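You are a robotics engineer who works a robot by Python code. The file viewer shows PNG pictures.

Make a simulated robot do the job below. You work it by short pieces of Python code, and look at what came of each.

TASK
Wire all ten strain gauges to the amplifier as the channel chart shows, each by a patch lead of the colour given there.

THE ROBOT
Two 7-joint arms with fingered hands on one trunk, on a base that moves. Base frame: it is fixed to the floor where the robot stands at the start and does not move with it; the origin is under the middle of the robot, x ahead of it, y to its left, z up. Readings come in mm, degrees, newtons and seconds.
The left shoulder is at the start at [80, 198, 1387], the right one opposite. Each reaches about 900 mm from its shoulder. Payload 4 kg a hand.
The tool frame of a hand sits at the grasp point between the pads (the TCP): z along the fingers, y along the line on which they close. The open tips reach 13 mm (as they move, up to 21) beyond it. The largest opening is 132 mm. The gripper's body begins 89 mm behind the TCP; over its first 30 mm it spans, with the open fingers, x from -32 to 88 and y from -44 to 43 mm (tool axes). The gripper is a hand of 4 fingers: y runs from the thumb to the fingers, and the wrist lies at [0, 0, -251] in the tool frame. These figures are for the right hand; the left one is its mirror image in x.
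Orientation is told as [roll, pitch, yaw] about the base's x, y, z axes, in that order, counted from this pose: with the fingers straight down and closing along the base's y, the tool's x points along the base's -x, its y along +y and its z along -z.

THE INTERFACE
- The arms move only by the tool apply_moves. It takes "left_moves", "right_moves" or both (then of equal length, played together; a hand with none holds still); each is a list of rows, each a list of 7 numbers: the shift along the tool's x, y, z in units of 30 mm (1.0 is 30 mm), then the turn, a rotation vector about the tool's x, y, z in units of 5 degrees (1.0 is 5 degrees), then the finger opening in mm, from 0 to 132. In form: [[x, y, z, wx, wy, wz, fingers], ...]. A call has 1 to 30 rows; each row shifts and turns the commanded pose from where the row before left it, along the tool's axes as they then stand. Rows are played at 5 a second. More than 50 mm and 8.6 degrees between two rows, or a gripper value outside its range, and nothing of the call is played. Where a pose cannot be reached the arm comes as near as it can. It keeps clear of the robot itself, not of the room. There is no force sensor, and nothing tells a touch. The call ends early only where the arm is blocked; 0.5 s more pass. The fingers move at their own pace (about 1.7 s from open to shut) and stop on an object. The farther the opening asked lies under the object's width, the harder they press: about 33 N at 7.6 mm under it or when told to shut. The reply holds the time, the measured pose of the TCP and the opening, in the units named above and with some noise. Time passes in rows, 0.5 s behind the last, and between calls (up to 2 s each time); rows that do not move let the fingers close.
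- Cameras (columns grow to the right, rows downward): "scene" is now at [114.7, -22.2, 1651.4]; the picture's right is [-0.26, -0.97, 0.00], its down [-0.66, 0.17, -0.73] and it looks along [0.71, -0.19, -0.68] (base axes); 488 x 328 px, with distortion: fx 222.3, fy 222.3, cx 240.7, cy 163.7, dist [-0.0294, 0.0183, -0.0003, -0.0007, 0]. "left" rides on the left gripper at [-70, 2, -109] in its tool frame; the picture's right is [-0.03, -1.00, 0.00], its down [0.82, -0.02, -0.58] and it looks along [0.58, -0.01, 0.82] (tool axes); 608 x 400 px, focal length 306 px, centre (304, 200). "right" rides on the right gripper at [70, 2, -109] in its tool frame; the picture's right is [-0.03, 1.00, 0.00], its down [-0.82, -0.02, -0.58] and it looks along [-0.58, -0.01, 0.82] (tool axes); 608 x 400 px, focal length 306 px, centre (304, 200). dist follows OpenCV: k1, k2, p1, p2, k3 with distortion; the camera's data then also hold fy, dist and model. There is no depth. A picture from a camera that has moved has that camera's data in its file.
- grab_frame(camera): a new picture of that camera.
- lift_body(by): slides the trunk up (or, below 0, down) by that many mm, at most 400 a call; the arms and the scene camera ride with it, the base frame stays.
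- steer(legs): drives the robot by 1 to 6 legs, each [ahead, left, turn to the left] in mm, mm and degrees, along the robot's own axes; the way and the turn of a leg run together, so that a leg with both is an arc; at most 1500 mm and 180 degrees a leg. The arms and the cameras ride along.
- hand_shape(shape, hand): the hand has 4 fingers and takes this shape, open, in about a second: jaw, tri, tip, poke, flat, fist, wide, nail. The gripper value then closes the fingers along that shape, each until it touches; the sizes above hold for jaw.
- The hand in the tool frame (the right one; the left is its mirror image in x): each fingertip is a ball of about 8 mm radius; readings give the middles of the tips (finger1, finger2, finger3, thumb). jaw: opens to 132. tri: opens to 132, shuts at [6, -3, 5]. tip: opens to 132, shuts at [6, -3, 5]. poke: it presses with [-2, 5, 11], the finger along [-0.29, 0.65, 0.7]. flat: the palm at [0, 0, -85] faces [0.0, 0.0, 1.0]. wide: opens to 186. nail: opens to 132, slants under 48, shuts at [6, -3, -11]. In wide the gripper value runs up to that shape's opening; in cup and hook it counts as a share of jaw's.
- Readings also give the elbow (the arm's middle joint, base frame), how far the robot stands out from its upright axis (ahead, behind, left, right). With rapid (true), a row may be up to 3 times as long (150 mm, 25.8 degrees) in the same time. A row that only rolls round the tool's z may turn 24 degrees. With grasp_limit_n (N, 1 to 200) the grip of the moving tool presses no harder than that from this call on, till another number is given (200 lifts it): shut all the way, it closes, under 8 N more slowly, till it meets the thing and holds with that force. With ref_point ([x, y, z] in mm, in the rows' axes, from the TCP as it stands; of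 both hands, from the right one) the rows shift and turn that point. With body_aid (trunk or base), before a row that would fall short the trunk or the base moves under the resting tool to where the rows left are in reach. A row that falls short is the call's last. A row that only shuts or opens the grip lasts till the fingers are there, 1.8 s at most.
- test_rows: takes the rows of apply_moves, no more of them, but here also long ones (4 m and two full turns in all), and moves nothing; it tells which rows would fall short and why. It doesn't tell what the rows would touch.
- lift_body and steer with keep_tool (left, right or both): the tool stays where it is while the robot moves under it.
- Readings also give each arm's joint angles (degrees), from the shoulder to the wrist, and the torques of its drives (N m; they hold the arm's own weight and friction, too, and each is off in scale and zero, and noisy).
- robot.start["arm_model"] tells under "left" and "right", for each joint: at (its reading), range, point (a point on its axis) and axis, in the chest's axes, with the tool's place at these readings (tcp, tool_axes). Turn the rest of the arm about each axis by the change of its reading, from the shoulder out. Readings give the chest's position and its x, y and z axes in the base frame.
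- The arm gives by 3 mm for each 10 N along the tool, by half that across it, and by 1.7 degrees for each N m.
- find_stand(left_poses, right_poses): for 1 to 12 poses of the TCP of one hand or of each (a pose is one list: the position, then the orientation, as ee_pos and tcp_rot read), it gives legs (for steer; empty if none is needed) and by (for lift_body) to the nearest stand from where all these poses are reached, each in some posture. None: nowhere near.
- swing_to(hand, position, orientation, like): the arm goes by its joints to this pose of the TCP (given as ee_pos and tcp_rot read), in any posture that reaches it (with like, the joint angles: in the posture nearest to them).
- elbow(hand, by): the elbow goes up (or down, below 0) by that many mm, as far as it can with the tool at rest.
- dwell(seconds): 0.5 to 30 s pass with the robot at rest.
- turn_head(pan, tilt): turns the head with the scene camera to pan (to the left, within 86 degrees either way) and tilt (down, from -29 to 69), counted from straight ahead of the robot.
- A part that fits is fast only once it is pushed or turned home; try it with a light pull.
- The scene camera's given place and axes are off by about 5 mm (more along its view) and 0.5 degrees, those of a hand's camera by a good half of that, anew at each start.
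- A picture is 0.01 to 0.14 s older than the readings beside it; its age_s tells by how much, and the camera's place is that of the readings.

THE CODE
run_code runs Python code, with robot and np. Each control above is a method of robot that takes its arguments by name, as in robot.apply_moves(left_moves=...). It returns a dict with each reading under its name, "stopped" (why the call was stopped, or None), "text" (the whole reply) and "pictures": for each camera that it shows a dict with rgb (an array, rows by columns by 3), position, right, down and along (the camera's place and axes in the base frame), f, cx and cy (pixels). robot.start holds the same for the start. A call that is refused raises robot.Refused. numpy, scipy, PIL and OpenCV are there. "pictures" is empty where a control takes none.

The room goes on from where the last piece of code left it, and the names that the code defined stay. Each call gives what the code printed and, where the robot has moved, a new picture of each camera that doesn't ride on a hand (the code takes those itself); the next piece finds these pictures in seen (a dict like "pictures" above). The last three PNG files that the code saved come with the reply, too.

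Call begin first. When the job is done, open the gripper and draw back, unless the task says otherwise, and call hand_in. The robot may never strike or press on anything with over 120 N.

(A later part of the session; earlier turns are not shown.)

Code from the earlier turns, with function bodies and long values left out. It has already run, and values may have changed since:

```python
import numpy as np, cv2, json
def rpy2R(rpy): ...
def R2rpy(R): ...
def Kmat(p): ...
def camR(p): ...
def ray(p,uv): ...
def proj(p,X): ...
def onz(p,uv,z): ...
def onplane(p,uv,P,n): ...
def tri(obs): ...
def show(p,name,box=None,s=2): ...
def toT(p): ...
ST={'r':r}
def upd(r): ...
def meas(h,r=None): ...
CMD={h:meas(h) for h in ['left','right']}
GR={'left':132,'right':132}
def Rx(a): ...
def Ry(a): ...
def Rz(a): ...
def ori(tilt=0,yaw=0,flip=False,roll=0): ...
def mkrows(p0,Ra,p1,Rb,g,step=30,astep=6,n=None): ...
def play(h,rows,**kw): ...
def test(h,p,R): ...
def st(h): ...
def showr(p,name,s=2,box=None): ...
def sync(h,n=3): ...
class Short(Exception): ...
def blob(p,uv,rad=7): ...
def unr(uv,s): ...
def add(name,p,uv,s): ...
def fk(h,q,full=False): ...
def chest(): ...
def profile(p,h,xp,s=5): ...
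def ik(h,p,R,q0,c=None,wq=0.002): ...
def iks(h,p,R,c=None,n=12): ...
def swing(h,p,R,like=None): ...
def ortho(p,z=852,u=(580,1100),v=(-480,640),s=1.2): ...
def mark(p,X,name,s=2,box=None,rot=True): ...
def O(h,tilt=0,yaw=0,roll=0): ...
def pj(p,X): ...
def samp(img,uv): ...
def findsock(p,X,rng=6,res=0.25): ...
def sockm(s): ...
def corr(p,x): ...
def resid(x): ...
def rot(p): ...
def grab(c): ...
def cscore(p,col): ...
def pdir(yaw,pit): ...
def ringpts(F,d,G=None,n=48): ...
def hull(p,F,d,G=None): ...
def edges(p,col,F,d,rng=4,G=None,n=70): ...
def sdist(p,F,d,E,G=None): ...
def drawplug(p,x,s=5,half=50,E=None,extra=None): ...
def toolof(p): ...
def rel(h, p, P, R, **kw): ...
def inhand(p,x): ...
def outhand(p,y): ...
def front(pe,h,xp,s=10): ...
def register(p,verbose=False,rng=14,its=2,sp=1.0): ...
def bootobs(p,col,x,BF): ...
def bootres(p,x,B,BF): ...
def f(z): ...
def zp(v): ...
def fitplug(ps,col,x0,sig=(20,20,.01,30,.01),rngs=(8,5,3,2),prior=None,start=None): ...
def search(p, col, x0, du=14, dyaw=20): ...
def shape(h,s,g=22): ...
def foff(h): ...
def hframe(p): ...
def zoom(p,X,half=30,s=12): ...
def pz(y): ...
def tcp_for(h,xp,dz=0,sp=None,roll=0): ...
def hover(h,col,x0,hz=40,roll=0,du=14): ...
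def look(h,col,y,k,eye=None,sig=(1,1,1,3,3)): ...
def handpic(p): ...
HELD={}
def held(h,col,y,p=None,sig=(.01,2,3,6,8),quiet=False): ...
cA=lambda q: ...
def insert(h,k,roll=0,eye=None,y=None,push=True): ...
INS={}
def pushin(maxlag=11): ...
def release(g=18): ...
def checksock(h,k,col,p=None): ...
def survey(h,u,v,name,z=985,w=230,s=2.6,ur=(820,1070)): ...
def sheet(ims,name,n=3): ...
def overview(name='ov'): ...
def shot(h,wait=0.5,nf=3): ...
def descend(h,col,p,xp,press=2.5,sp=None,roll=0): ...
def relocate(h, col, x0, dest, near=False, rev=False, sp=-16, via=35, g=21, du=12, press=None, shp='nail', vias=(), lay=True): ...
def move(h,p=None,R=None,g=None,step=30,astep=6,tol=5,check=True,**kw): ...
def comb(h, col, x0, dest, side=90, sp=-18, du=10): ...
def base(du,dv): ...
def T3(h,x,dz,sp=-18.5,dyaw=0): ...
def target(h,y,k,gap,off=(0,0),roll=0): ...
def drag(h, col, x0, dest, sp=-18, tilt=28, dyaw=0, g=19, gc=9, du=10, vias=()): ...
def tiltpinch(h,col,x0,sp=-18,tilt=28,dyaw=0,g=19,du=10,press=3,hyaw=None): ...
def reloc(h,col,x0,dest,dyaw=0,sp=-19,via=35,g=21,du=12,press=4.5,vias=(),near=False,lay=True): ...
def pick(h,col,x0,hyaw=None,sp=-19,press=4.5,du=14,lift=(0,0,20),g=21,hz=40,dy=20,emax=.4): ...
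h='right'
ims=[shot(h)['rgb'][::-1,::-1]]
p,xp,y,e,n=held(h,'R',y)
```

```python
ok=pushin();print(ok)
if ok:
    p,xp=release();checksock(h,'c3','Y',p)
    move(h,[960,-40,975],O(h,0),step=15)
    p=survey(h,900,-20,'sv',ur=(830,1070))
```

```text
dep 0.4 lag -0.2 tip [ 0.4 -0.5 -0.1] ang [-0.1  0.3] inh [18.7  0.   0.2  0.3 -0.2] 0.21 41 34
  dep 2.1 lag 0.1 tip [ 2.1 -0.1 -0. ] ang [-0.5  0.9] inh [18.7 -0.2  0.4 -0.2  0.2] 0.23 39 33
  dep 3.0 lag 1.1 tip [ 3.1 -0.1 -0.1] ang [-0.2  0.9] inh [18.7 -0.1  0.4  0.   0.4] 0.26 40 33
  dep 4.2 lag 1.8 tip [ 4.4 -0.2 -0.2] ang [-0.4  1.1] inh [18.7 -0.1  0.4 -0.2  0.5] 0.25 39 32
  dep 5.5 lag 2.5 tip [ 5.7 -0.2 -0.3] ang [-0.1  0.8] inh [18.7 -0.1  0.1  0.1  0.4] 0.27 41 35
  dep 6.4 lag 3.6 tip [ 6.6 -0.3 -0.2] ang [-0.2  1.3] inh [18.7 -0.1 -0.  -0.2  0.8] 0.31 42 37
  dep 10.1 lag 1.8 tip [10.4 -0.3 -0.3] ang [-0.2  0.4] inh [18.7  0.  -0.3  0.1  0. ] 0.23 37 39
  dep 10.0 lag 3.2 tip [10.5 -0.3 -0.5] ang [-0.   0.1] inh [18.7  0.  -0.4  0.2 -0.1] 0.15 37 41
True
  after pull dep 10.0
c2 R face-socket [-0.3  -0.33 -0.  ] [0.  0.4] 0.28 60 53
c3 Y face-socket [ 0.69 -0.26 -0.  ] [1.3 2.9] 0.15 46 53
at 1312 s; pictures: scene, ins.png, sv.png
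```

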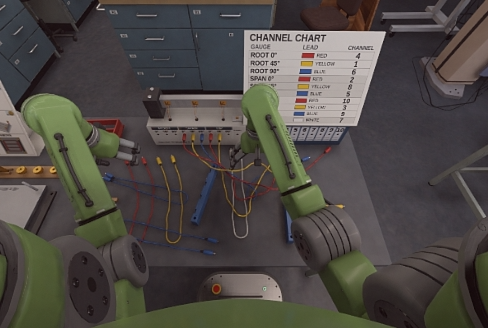

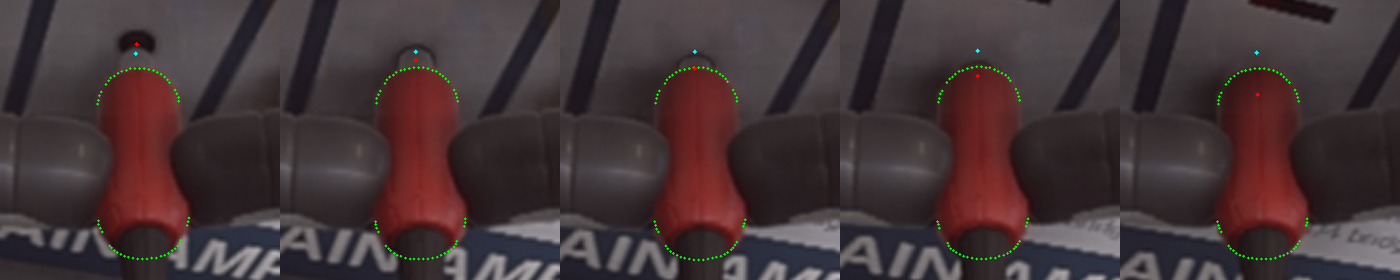

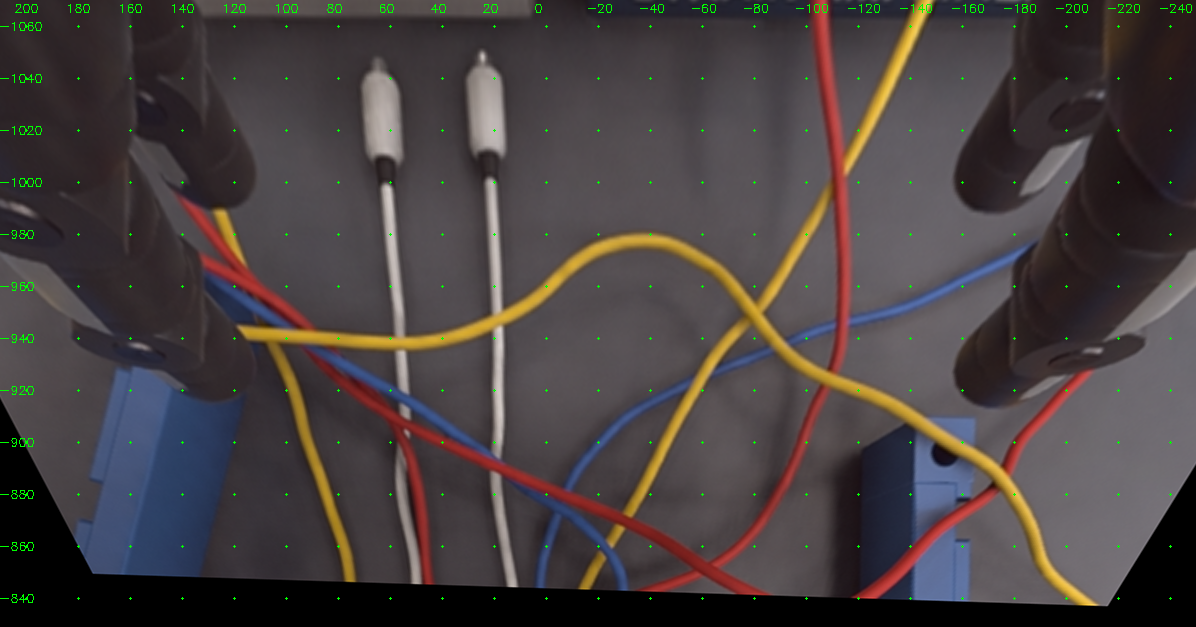

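```python
move(h,[900,-270,985],O(h,4),g=132);p=register(shot(h));print(p['nreg'])
show(ortho(p,858,(820,1070),(-440,-20),2.6),'sv',s=1);overview()
```

```text
84
at 1315 s; pictures: scene, sv.png, ov.png
```

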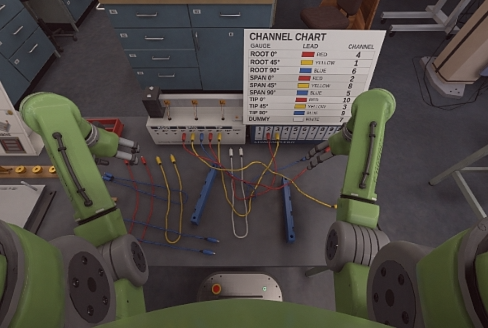

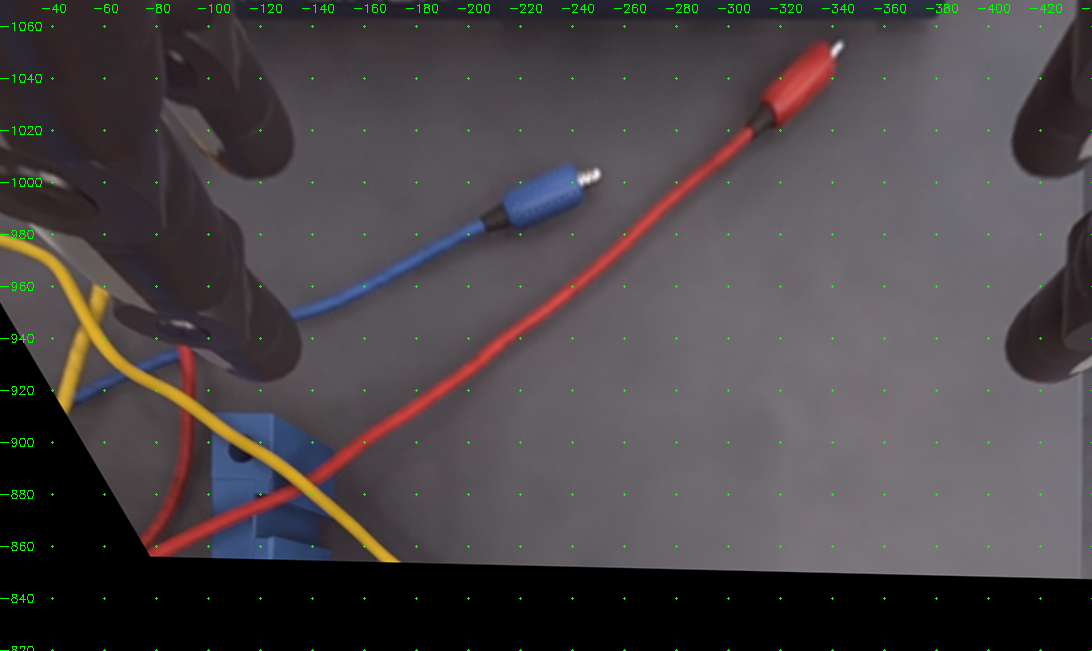

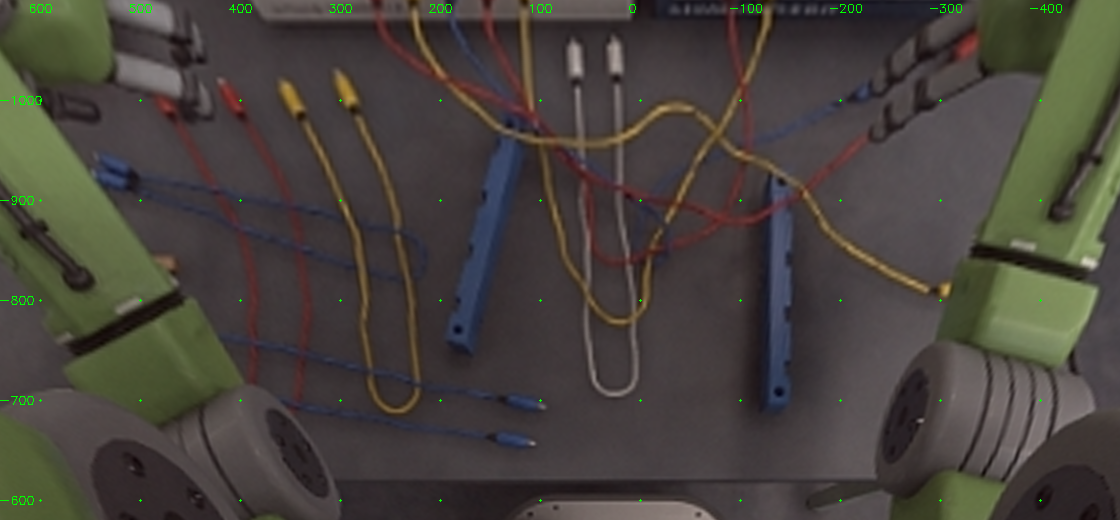

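```python
def rake(h,pts,yaw=0,g=0,z=866.5,z0=915,up=45):
    # shut jaw fingertips slid along the table; pts are TCP (u,v)
    if CMD[h][0][2]<890: move(h,CMD[h][0]+[0,0,40])
    shape(h,'jaw',g);R=O(h,0,yaw);zz=lambda v:z+zp(v)-858.3
    move(h,[*pts[0],max(z0,CMD[h][0][2])],R,step=25);move(h,[*pts[0],zz(pts[0][1])+20],step=15)
    move(h,[*pts[0],zz(pts[0][1])],step=6,tol=7);ims=[shot(h)['rgb'][::-1,::-1]]
    for q in pts[1:]: move(h,[*q,zz(q[1])],step=6,tol=7)
    upd(robot.dwell(seconds=.5));ims.append(shot(h)['rgb'][::-1,::-1])
    move(h,CMD[h][0]+[0,0,up],step=8);sheet(ims,'rake',2)
rake(h,[(1010,-296),(950,-305),(915,-325)])
move(h,[890,-270,985],O(h,4),g=132);p=register(shot(h));print(p['nreg'])
show(ortho(p,858,(820,1070),(-440,-20),2.6),'sv',s=1)
```

```text
86
at 1336 s; pictures: scene, rake.png, sv.png
```

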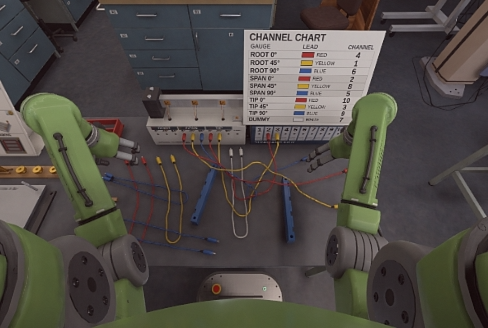

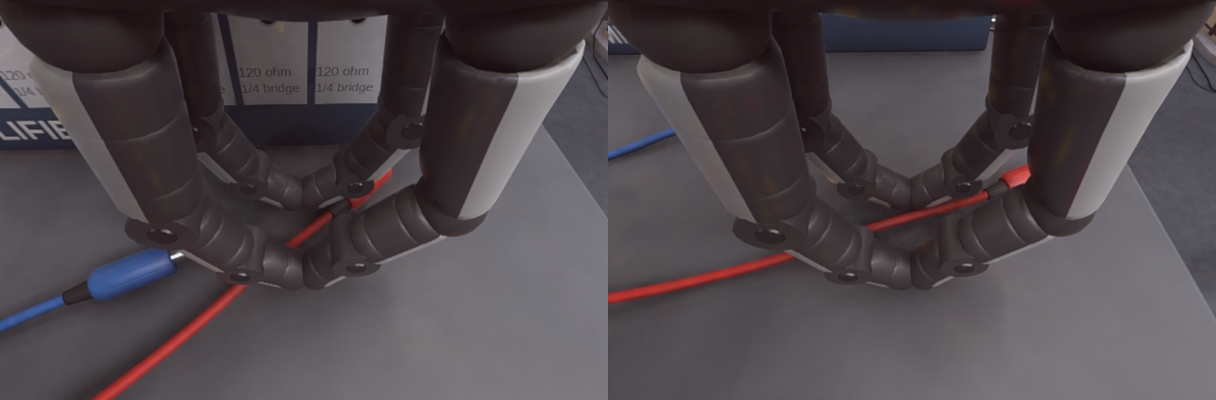

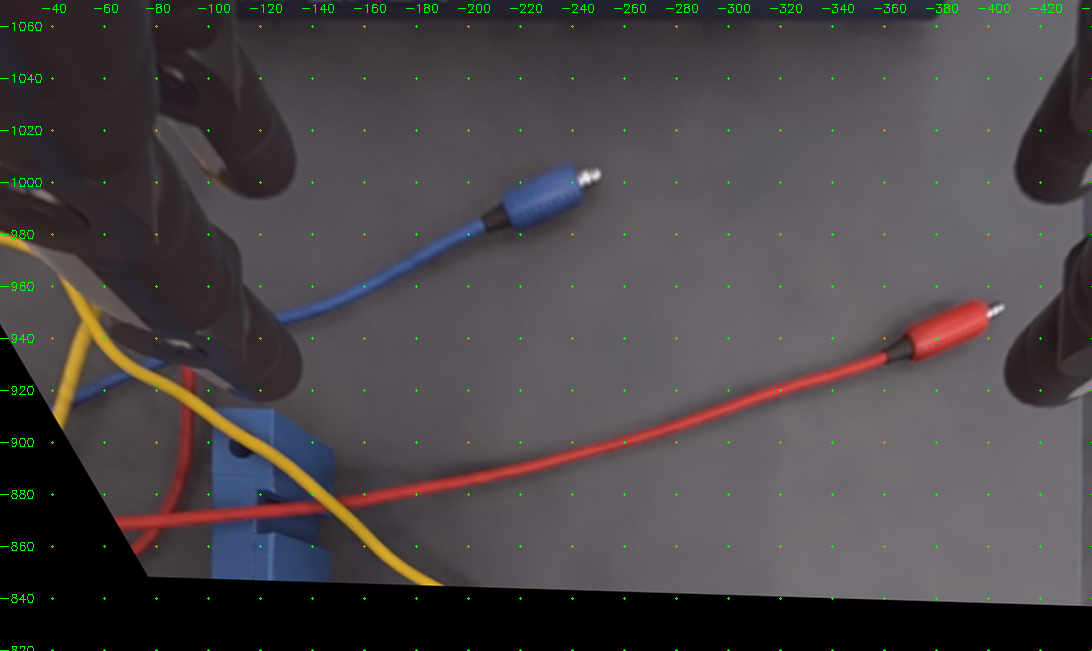

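```python
rake(h,[(925,-335),(862,-335)])
move(h,[880,-270,985],O(h,6),g=132);p=register(shot(h));print(p['nreg'])
show(ortho(p,858,(820,1070),(-440,-20),2.),'sv',s=1)
move(h,[900,-100,990],O(h,4))
move(h,[960,20,985],O(h,0),g=132);p=register(shot(h));print(p['nreg']);showr(p,'a',2)
for v in (63,24):
    xp,e,n,Es=fitplug([p],'W',search(p,'W',[1038,v,zp(v),3,0],8),rngs=(5,3,2));print(xp,e,n)
```

```text
86
45
[1037.12   63.7   858.45    3.31    0.  ] 0.14753261234072204 60
[1039.53   23.78  858.39    3.28    0.  ] 0.09555565766789294 61
at 1358 s; pictures: scene, rake.png, sv.png, a.png
```

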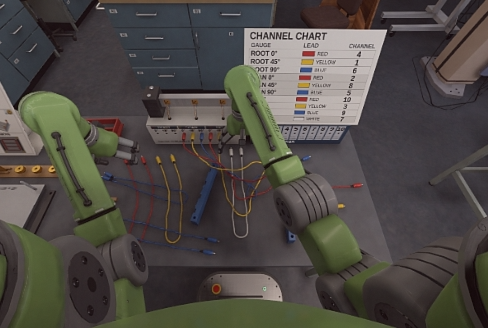

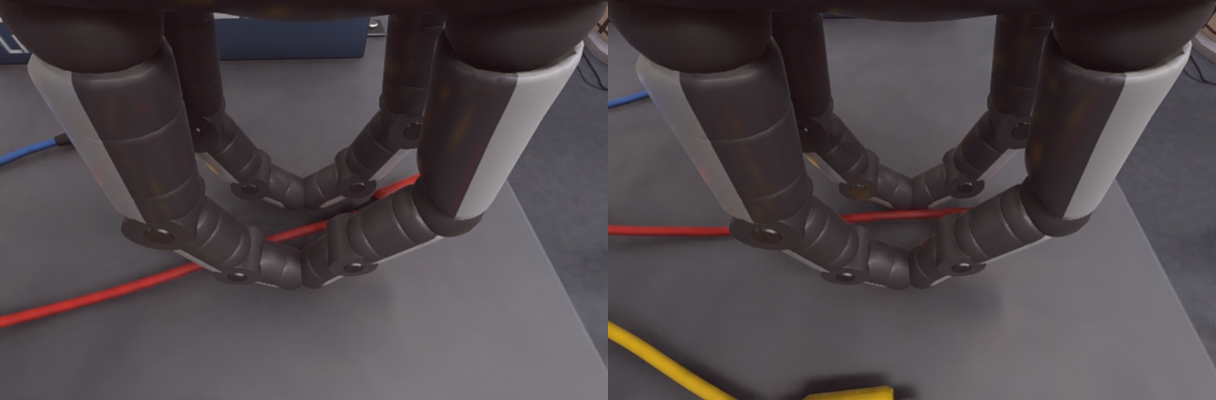

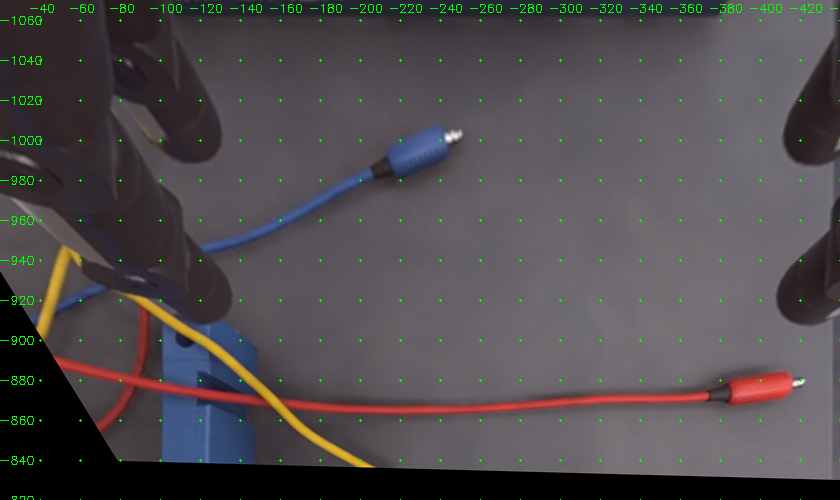

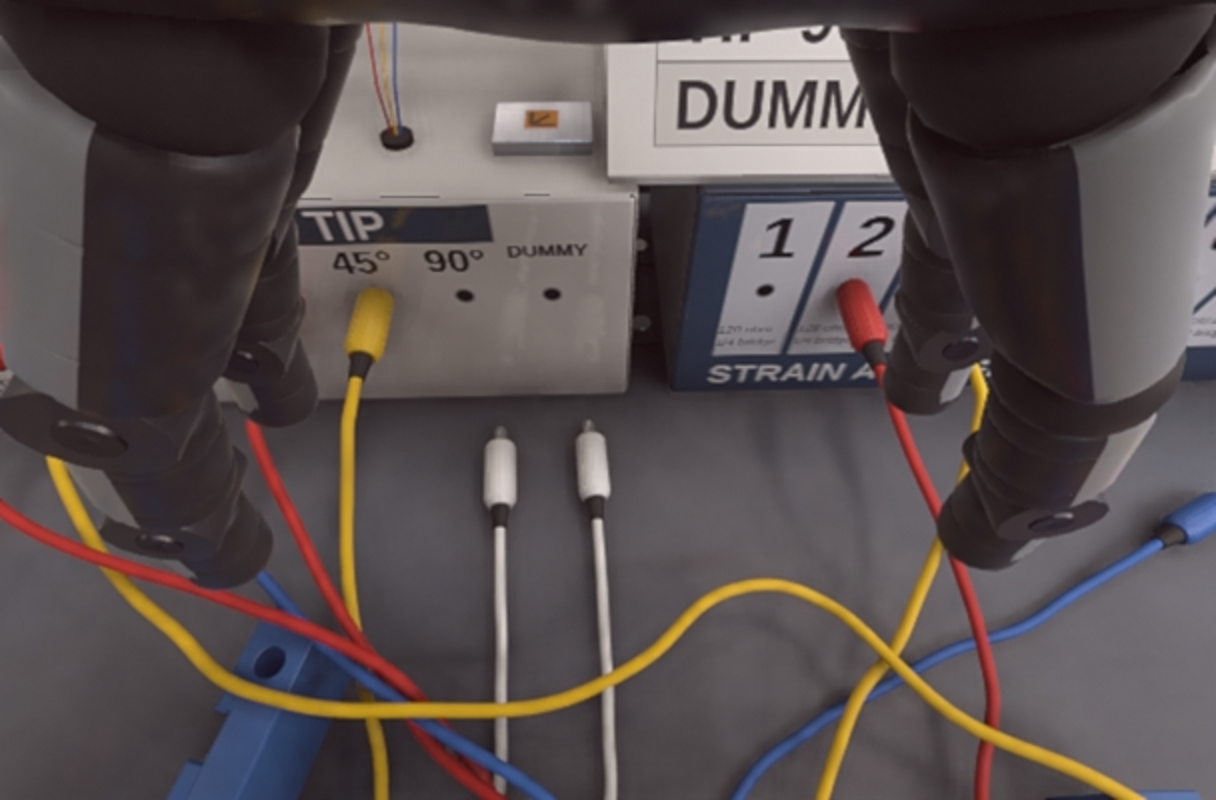

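```python
rake(h,[(976,41),(980,12)],z0=950,up=50)
rake(h,[(1000,-22),(942,-22)],z=867.5,z0=917,up=50)
move(h,[950,0,960],O(h,0),step=15)
p=survey(h,915,10,'sv',ur=(860,1070))
```

```text
at 1384 s; pictures: scene, rake.png, sv.png
```

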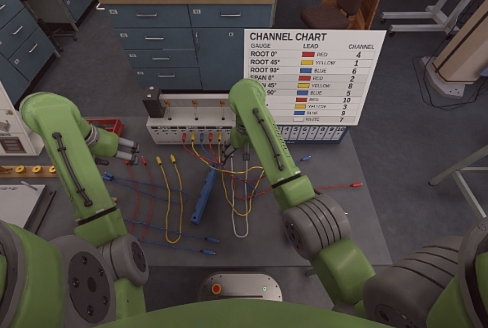

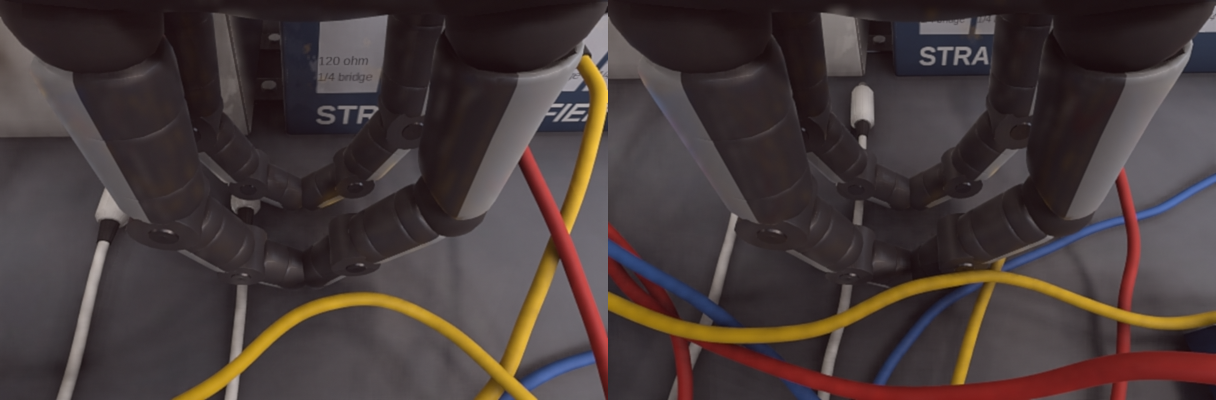

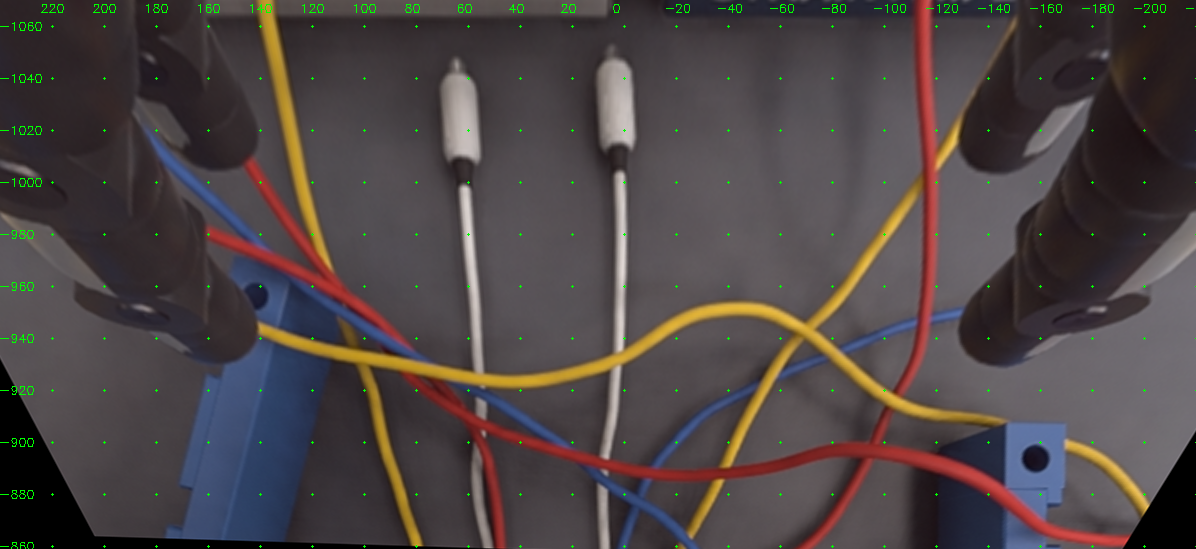

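```python
move(h,[1000,5,965],O(h,0),g=21)
y=pick('right','W',[1041,4,3],hz=45)
showr(shot(h),'a',1.5)
```

```text
hover [1042.37    4.27  858.36    3.56    0.  ] 0.28 60 8
down 0.31 58 6 [17.71 -0.69 -0.53 -0.04 -0.14]
held [17.71 -0.21  1.3   0.18  6.58] 0.31 43
free fit [15.05 -0.02  3.12  0.88 -0.61]
held [16.11 -0.04  2.25  0.96  0.39] 0.19 40
seat 2.1
at 1400 s; pictures: scene, pick.png, a.png
```

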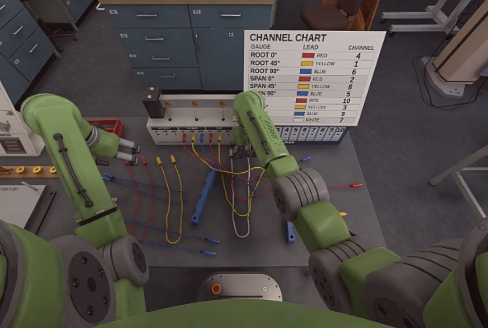

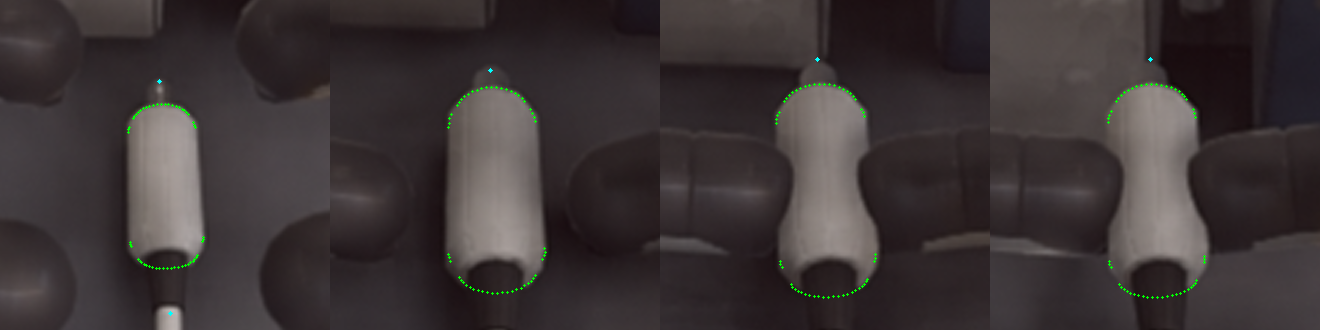

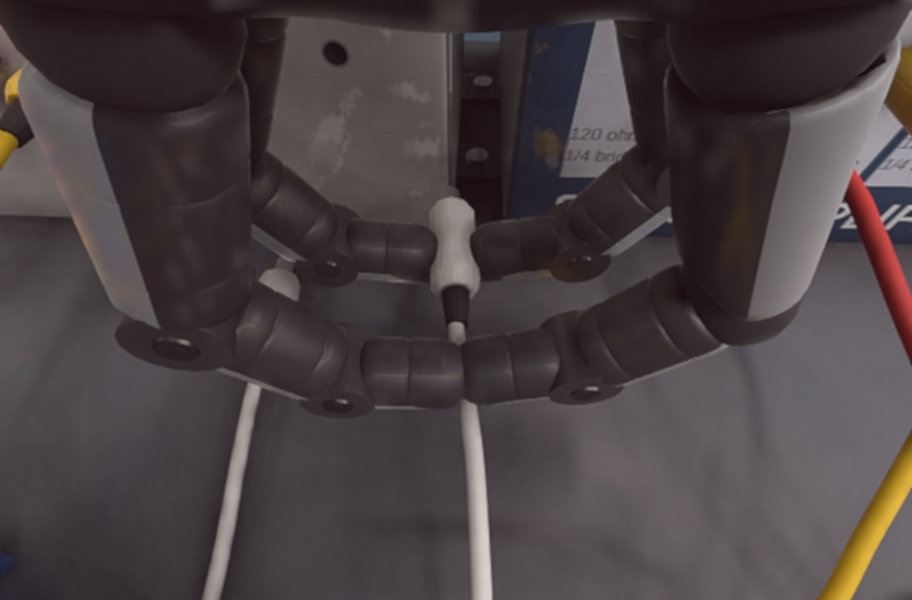

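```python
move(h,[990,4,955],O(h,0,0),step=10)
move(h,[985,-100,965],O(h,0,-40),step=10,astep=4)
p,xp,y,e,n=held(h,'W',y);overview('ov1')
move(h,[965,-200,945],O(h,0,-75),step=10,astep=4)
p,xp,y,e,n=held(h,'W',y);overview('ov2')
```

```text
held [16.11 -0.05  1.71  0.6  -0.27] 0.25 31
held [16.11 -0.05  1.63  0.57 -0.27] 0.25 34
at 1415 s; pictures: scene, ov1.png, ov2.png
```

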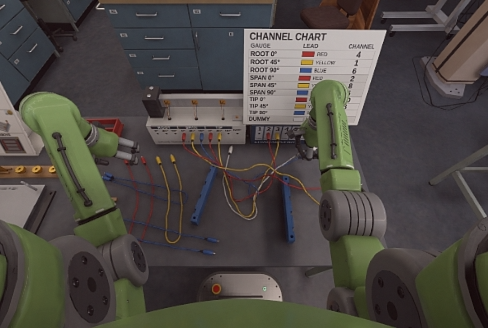

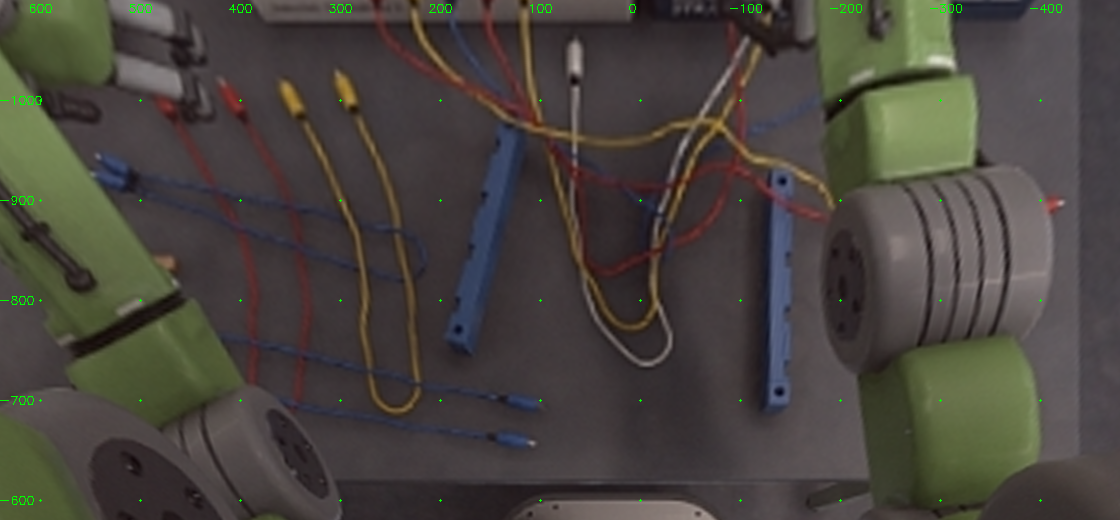

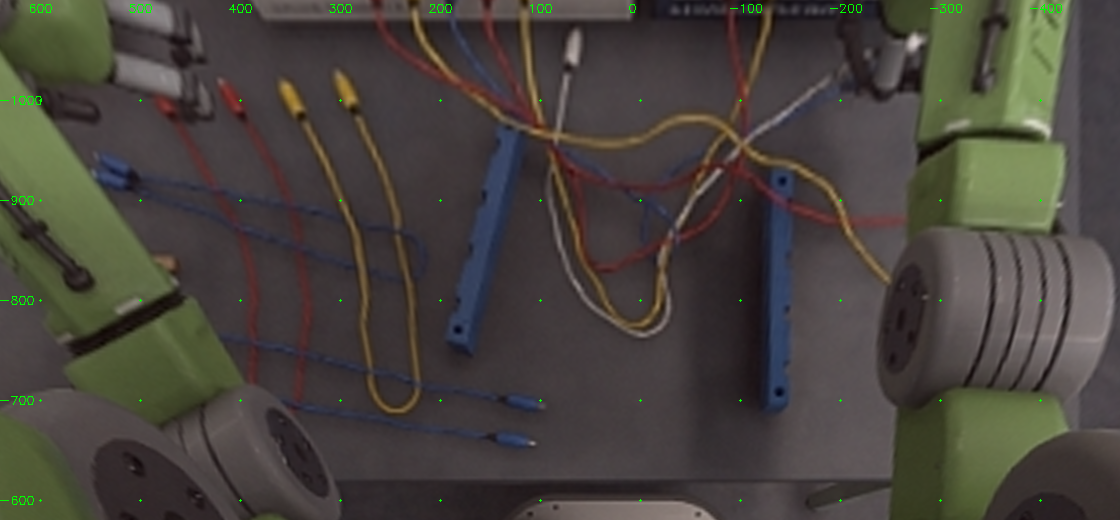

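```python
def lay(h,col,dest,via=40,g=22,step=10):
    xd=np.array([dest[0],dest[1],zp(dest[1]),dest[2],0.]);P,R=tcp_for(h,xd,0,-19)
    move(h,P+[0,0,via],R,step=step,astep=4)
    move(h,P+[0,0,0.5],R,step=6,tol=8)
    move(h,g=g,tol=8);move(h,CMD[h][0]+[0,0,45],step=8);HELD.pop(h,None)
    p=register(shot(h));xp,e,n,Es=fitplug([p],col,search(p,col,xd,16,40),rngs=(5,3,2));print('laid',xp,round(e,2),n)
    return xp[[0,1,3]]
xW=lay(h,'W',[945,-335,-88],via=55)
move(h,[900,-230,985],O(h,4),g=132);p=register(shot(h));print(p['nreg'])
show(ortho(p,858,(820,1070),(-440,20),2.4),'sv',s=1);overview()
```

```text
laid [ 946.69 -328.24  857.81  -82.67    0.  ] 0.35 58
94
at 1432 s; pictures: scene, sv.png, ov.png
```

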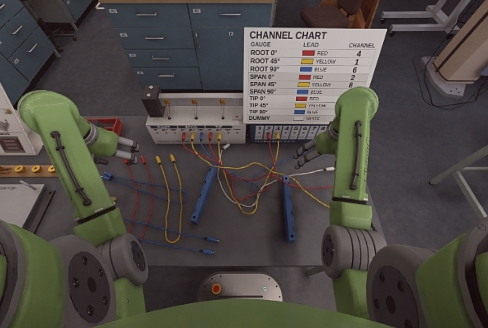

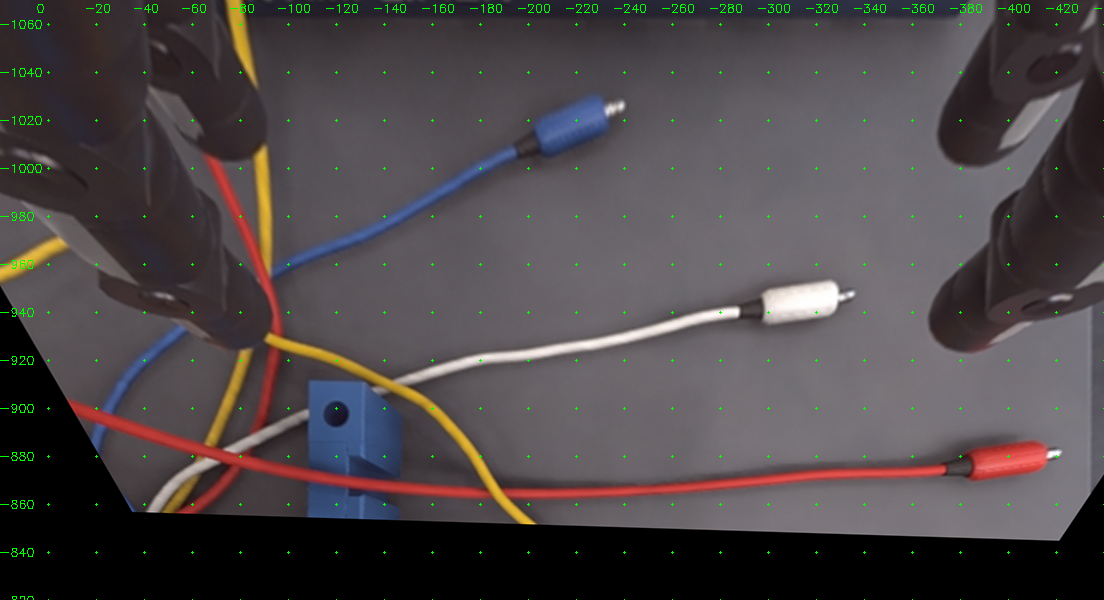

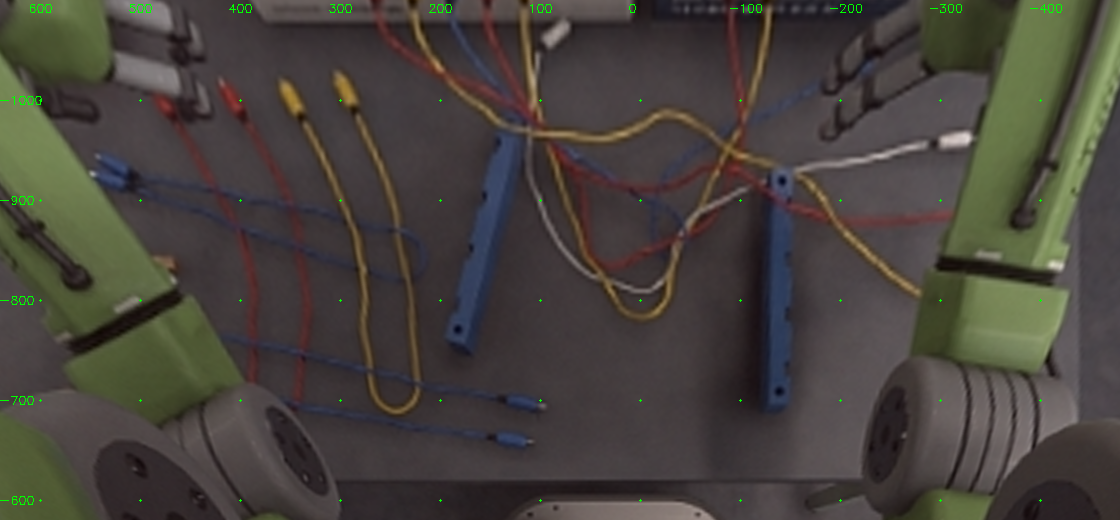

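```python
move(h,[920,-50,990],O(h,2))
move(h,[950,50,985],O(h,0),g=132);p=register(shot(h));print(p['nreg']);showr(p,'a',2)
show(ortho(p,858,(880,1075),(-100,220),3.2),'sv',s=1)
```

```text
44
at 1436 s; pictures: scene, a.png, sv.png
```

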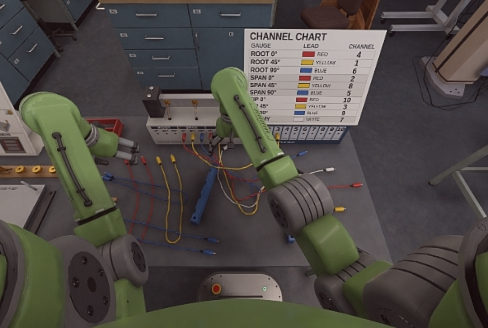

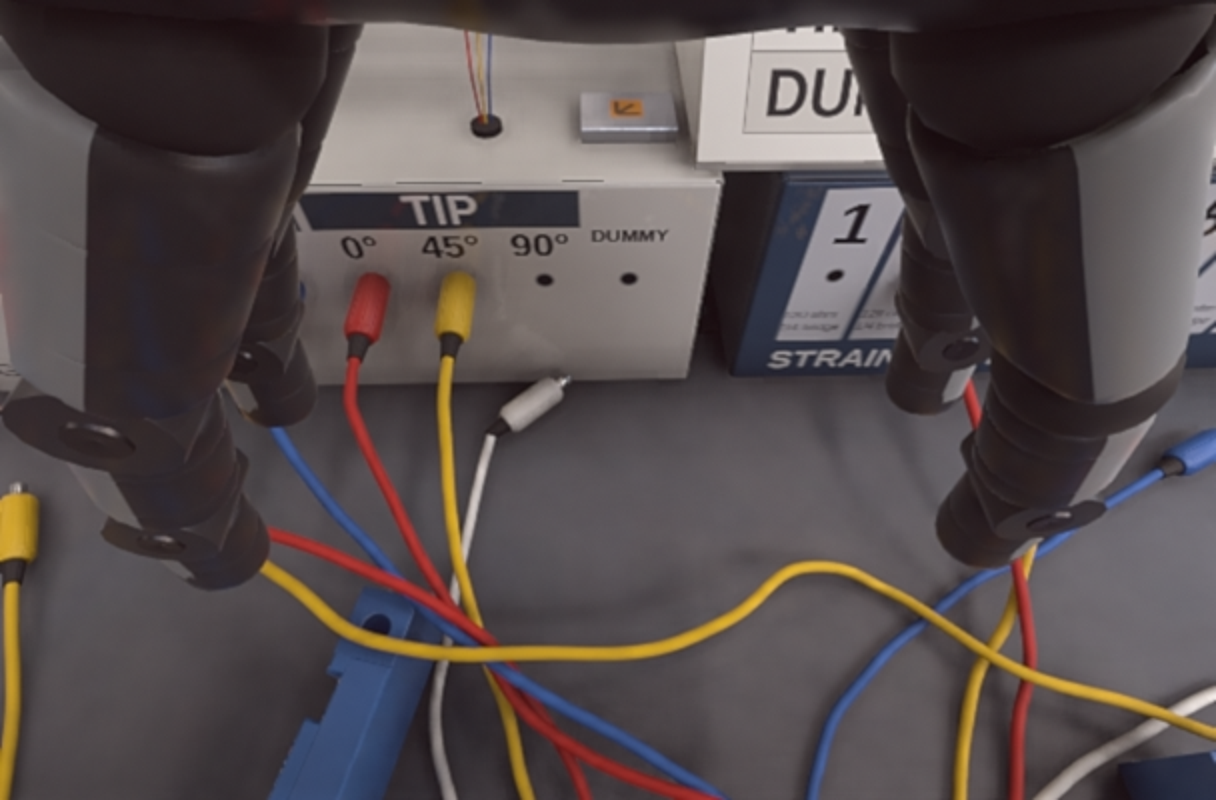

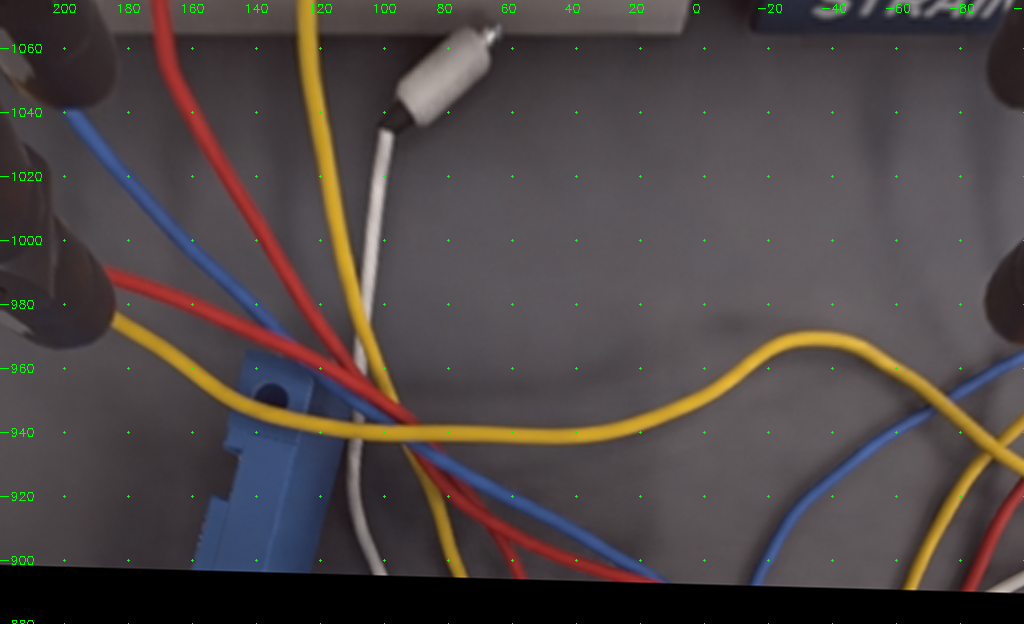

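```python
move(h,[930,-60,1000],O(h,5))
def profile(p,x=18,s=3.):
    P,R=toolof(p);Y,Z=np.meshgrid(np.arange(100,-100,-1/s),np.arange(-90,30,1/s))
    X=P+np.stack([np.full_like(Y,x),Y,Z],-1)@R.T
    uv=pj(p,X).astype(np.float32);im=cv2.remap(p['rgb'],uv[...,0],uv[...,1],cv2.INTER_LINEAR);im=np.clip(im*1.8,0,255).astype(np.uint8)
    for y in range(-80,100,20):
        for z in range(-80,30,20): cv2.circle(im,(int((100-y)*s),int((z+90)*s)),2,(0,255,0) if y or z else (255,0,0),-1)
    return im
ims=[]
for s_,g_ in (('jaw',0),('poke',0),('tip',0),('nail',21)):
    shape(h,s_,g_);upd(robot.dwell(seconds=1.5));p=shot(h);ims.append(profile(p));print(s_,ST['r'][h+'_fingertips'])
sheet(ims,'a',2)
```

```text
jaw [[18.5, 3.9, 4.6], [-17.8, 4.4, 5.0], [-18.8, -4.5, 4.6], [17.7, -5.1, 4.1]]
poke [[18.2, 10.9, -33.7], [-18.0, 10.7, -32.8], [-18.1, -11.1, -32.3], [0.7, 0.1, 6.0]]
tip [[17.7, 3.5, 4.8], [-18.3, 5.0, 3.8], [-18.1, -2.7, 4.6], [19.5, -5.7, 3.2]]
nail [[17.2, 19.2, -9.5], [-18.1, 18.0, -11.5], [-17.3, -18.2, -10.9], [19.2, -19.3, -11.1]]
at 1463 s; pictures: scene, a.png
```

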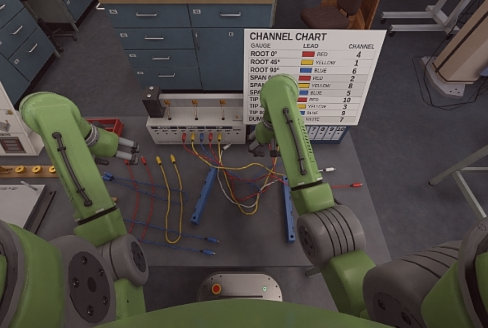

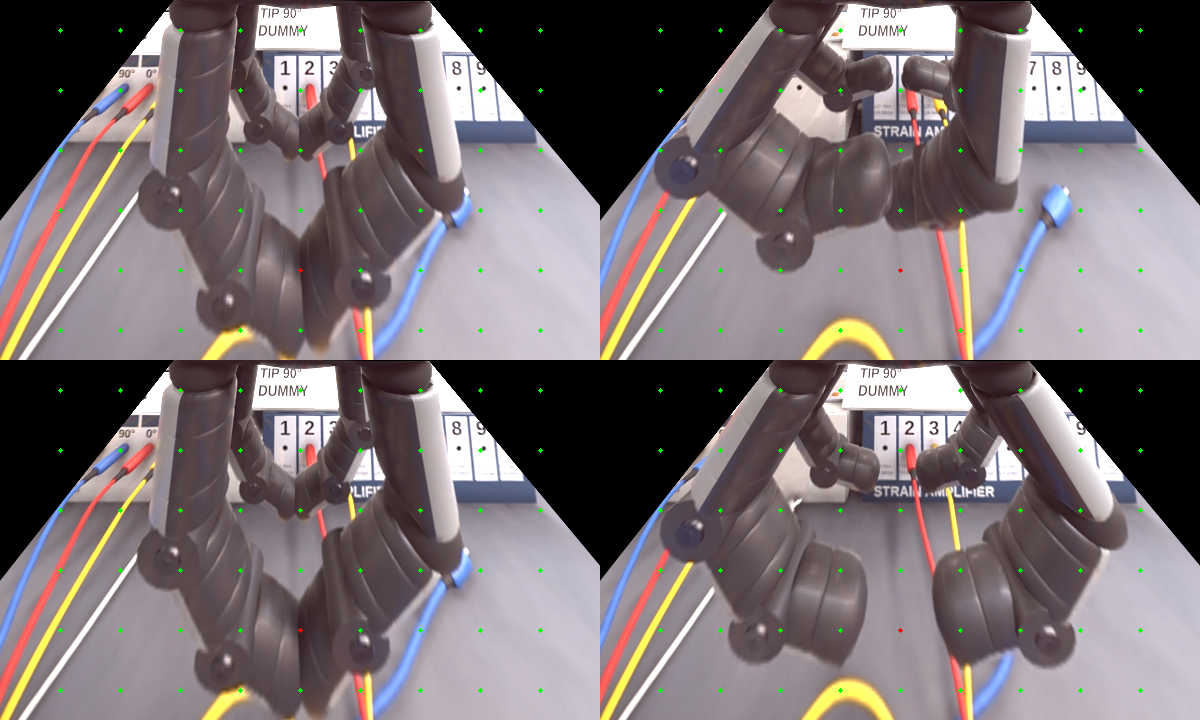

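```python
shape(h,'wide',186);WT=[];ims=[]
for g_ in (186,170,155,140,120,100,70,40):
    move(h,g=g_);upd(robot.dwell(seconds=.5));f=np.array(ST['r'][h+'_fingertips']);WT.append((g_,np.abs(f[:,1]).mean(),f[:,2].mean()));print(WT[-1],f[:,2])
    if g_ in (186,140): ims.append(profile(shot(h),27))
WT=np.array(WT)[::-1];sheet(ims,'a',2)
```

```text
(186, np.float64(101.225), np.float64(-12.9)) [-11.8 -13.  -12.8 -14. ]
(170, np.float64(93.125), np.float64(-7.199999999999999)) [-7.2 -7.2 -7.3 -7.1]
(155, np.float64(85.25000000000001), np.float64(-1.85)) [-1.6 -1.9 -1.8 -2.1]
(140, np.float64(77.475), np.float64(2.8499999999999996)) [3.1 3.1 2.4 2.8]
(120, np.float64(67.95), np.float64(5.225)) [5.1 5.  5.5 5.3]
(100, np.float64(57.349999999999994), np.float64(5.6)) [5.7 5.5 6.  5.2]
(70, np.float64(42.175), np.float64(5.074999999999999)) [5.6 5.4 4.7 4.6]
(40, np.float64(28.0), np.float64(5.475)) [5.5 5.2 5.2 6. ]
at 1483 s; pictures: scene, a.png
```

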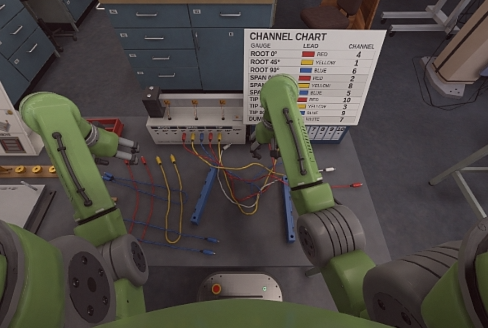

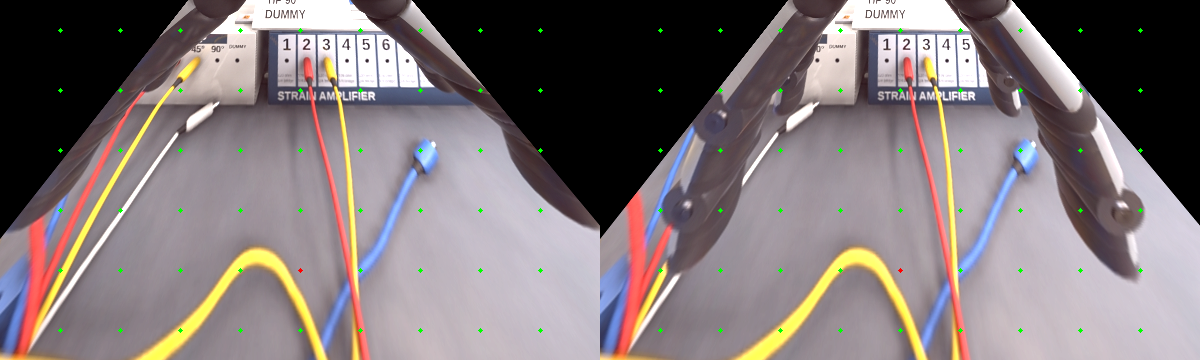

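```python
zt=lambda g:np.interp(g,WT[:,0],WT[:,2])
move(h,[1000,12,975],O(h,0),g=136)
p=register(shot(h));off=CMD[h][0]-toolof(p)[0];print(off,p['nreg'])
move(h,np.array([1000,12,905.])+off,step=12);ims=[shot(h)['rgb'][::-1,::-1]]
move(h,np.array([1000,12,871.])+off,step=7);ims.append(shot(h)['rgb'][::-1,::-1])
move(h,g=186);upd(robot.dwell(seconds=.5));ims.append(shot(h)['rgb'][::-1,::-1])
move(h,np.array([1000,13,852.])+off,step=5);p=shot(h);ims.append(p['rgb'][::-1,::-1]);sheet(ims,'a',2)
```

```text
[-1.03  0.27  0.24] 43
at 1493 s; pictures: scene, a.png
```

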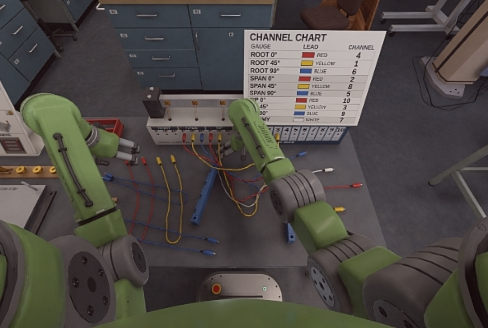

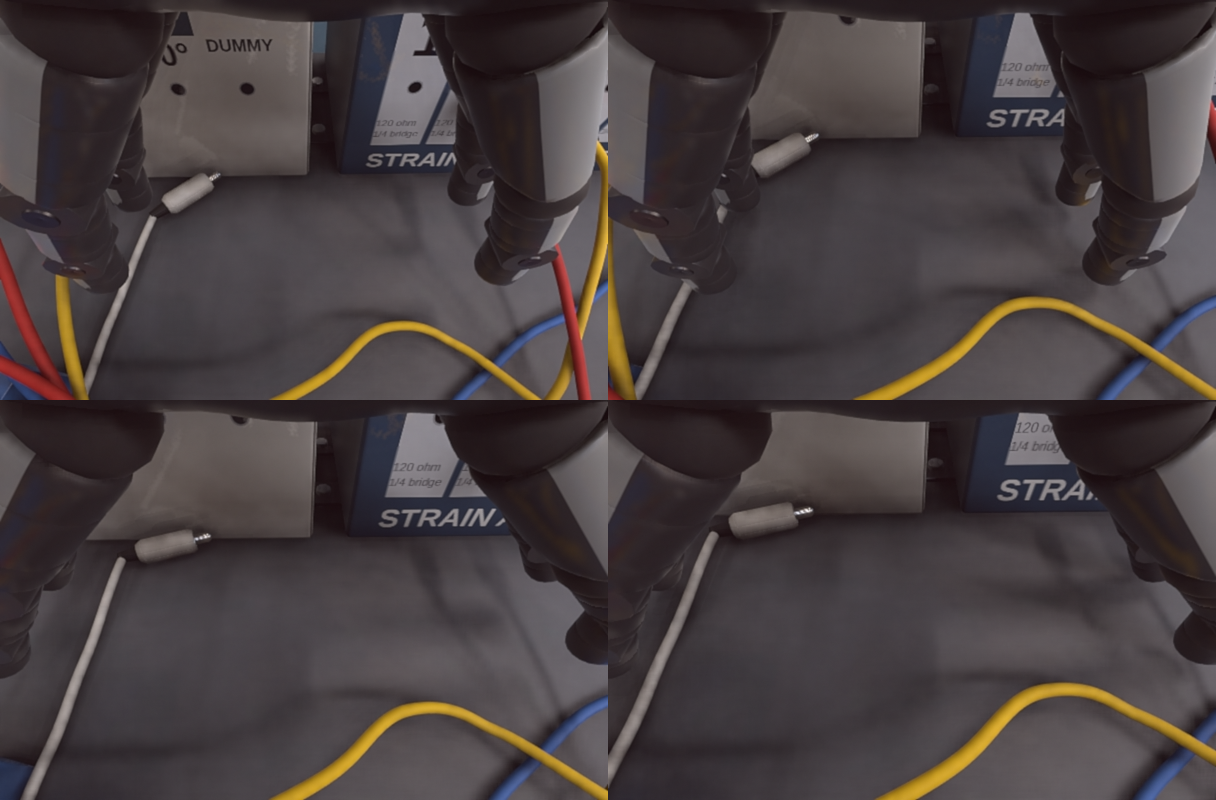

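```python
move(h,np.array([1000,13,848.])+off,step=3,tol=7)
def sweep(h,gs,vs):
    rows=[];p0,R=CMD[h];p=p0.copy()
    for g_,v_ in zip(gs,vs):
        q=np.array([p0[0],v_+off[1],860.7+zt(g_)+off[2]]);d=R.T@(q-p)/30;rows.append([*map(float,d),0,0,0,float(g_)]);p=q
    CMD[h]=(p,R);GR[h]=float(gs[-1]);return play(h,rows)
sweep(h,np.arange(182,110,-4),np.linspace(13,10,18));ims=[shot(h)['rgb'][::-1,::-1]]
sweep(h,np.arange(106,50,-6),np.linspace(10,-2,10));upd(robot.dwell(seconds=.5));ims.append(shot(h)['rgb'][::-1,::-1]);sheet(ims,'a',2)
```

```text
at 1504 s; pictures: scene, a.png
```

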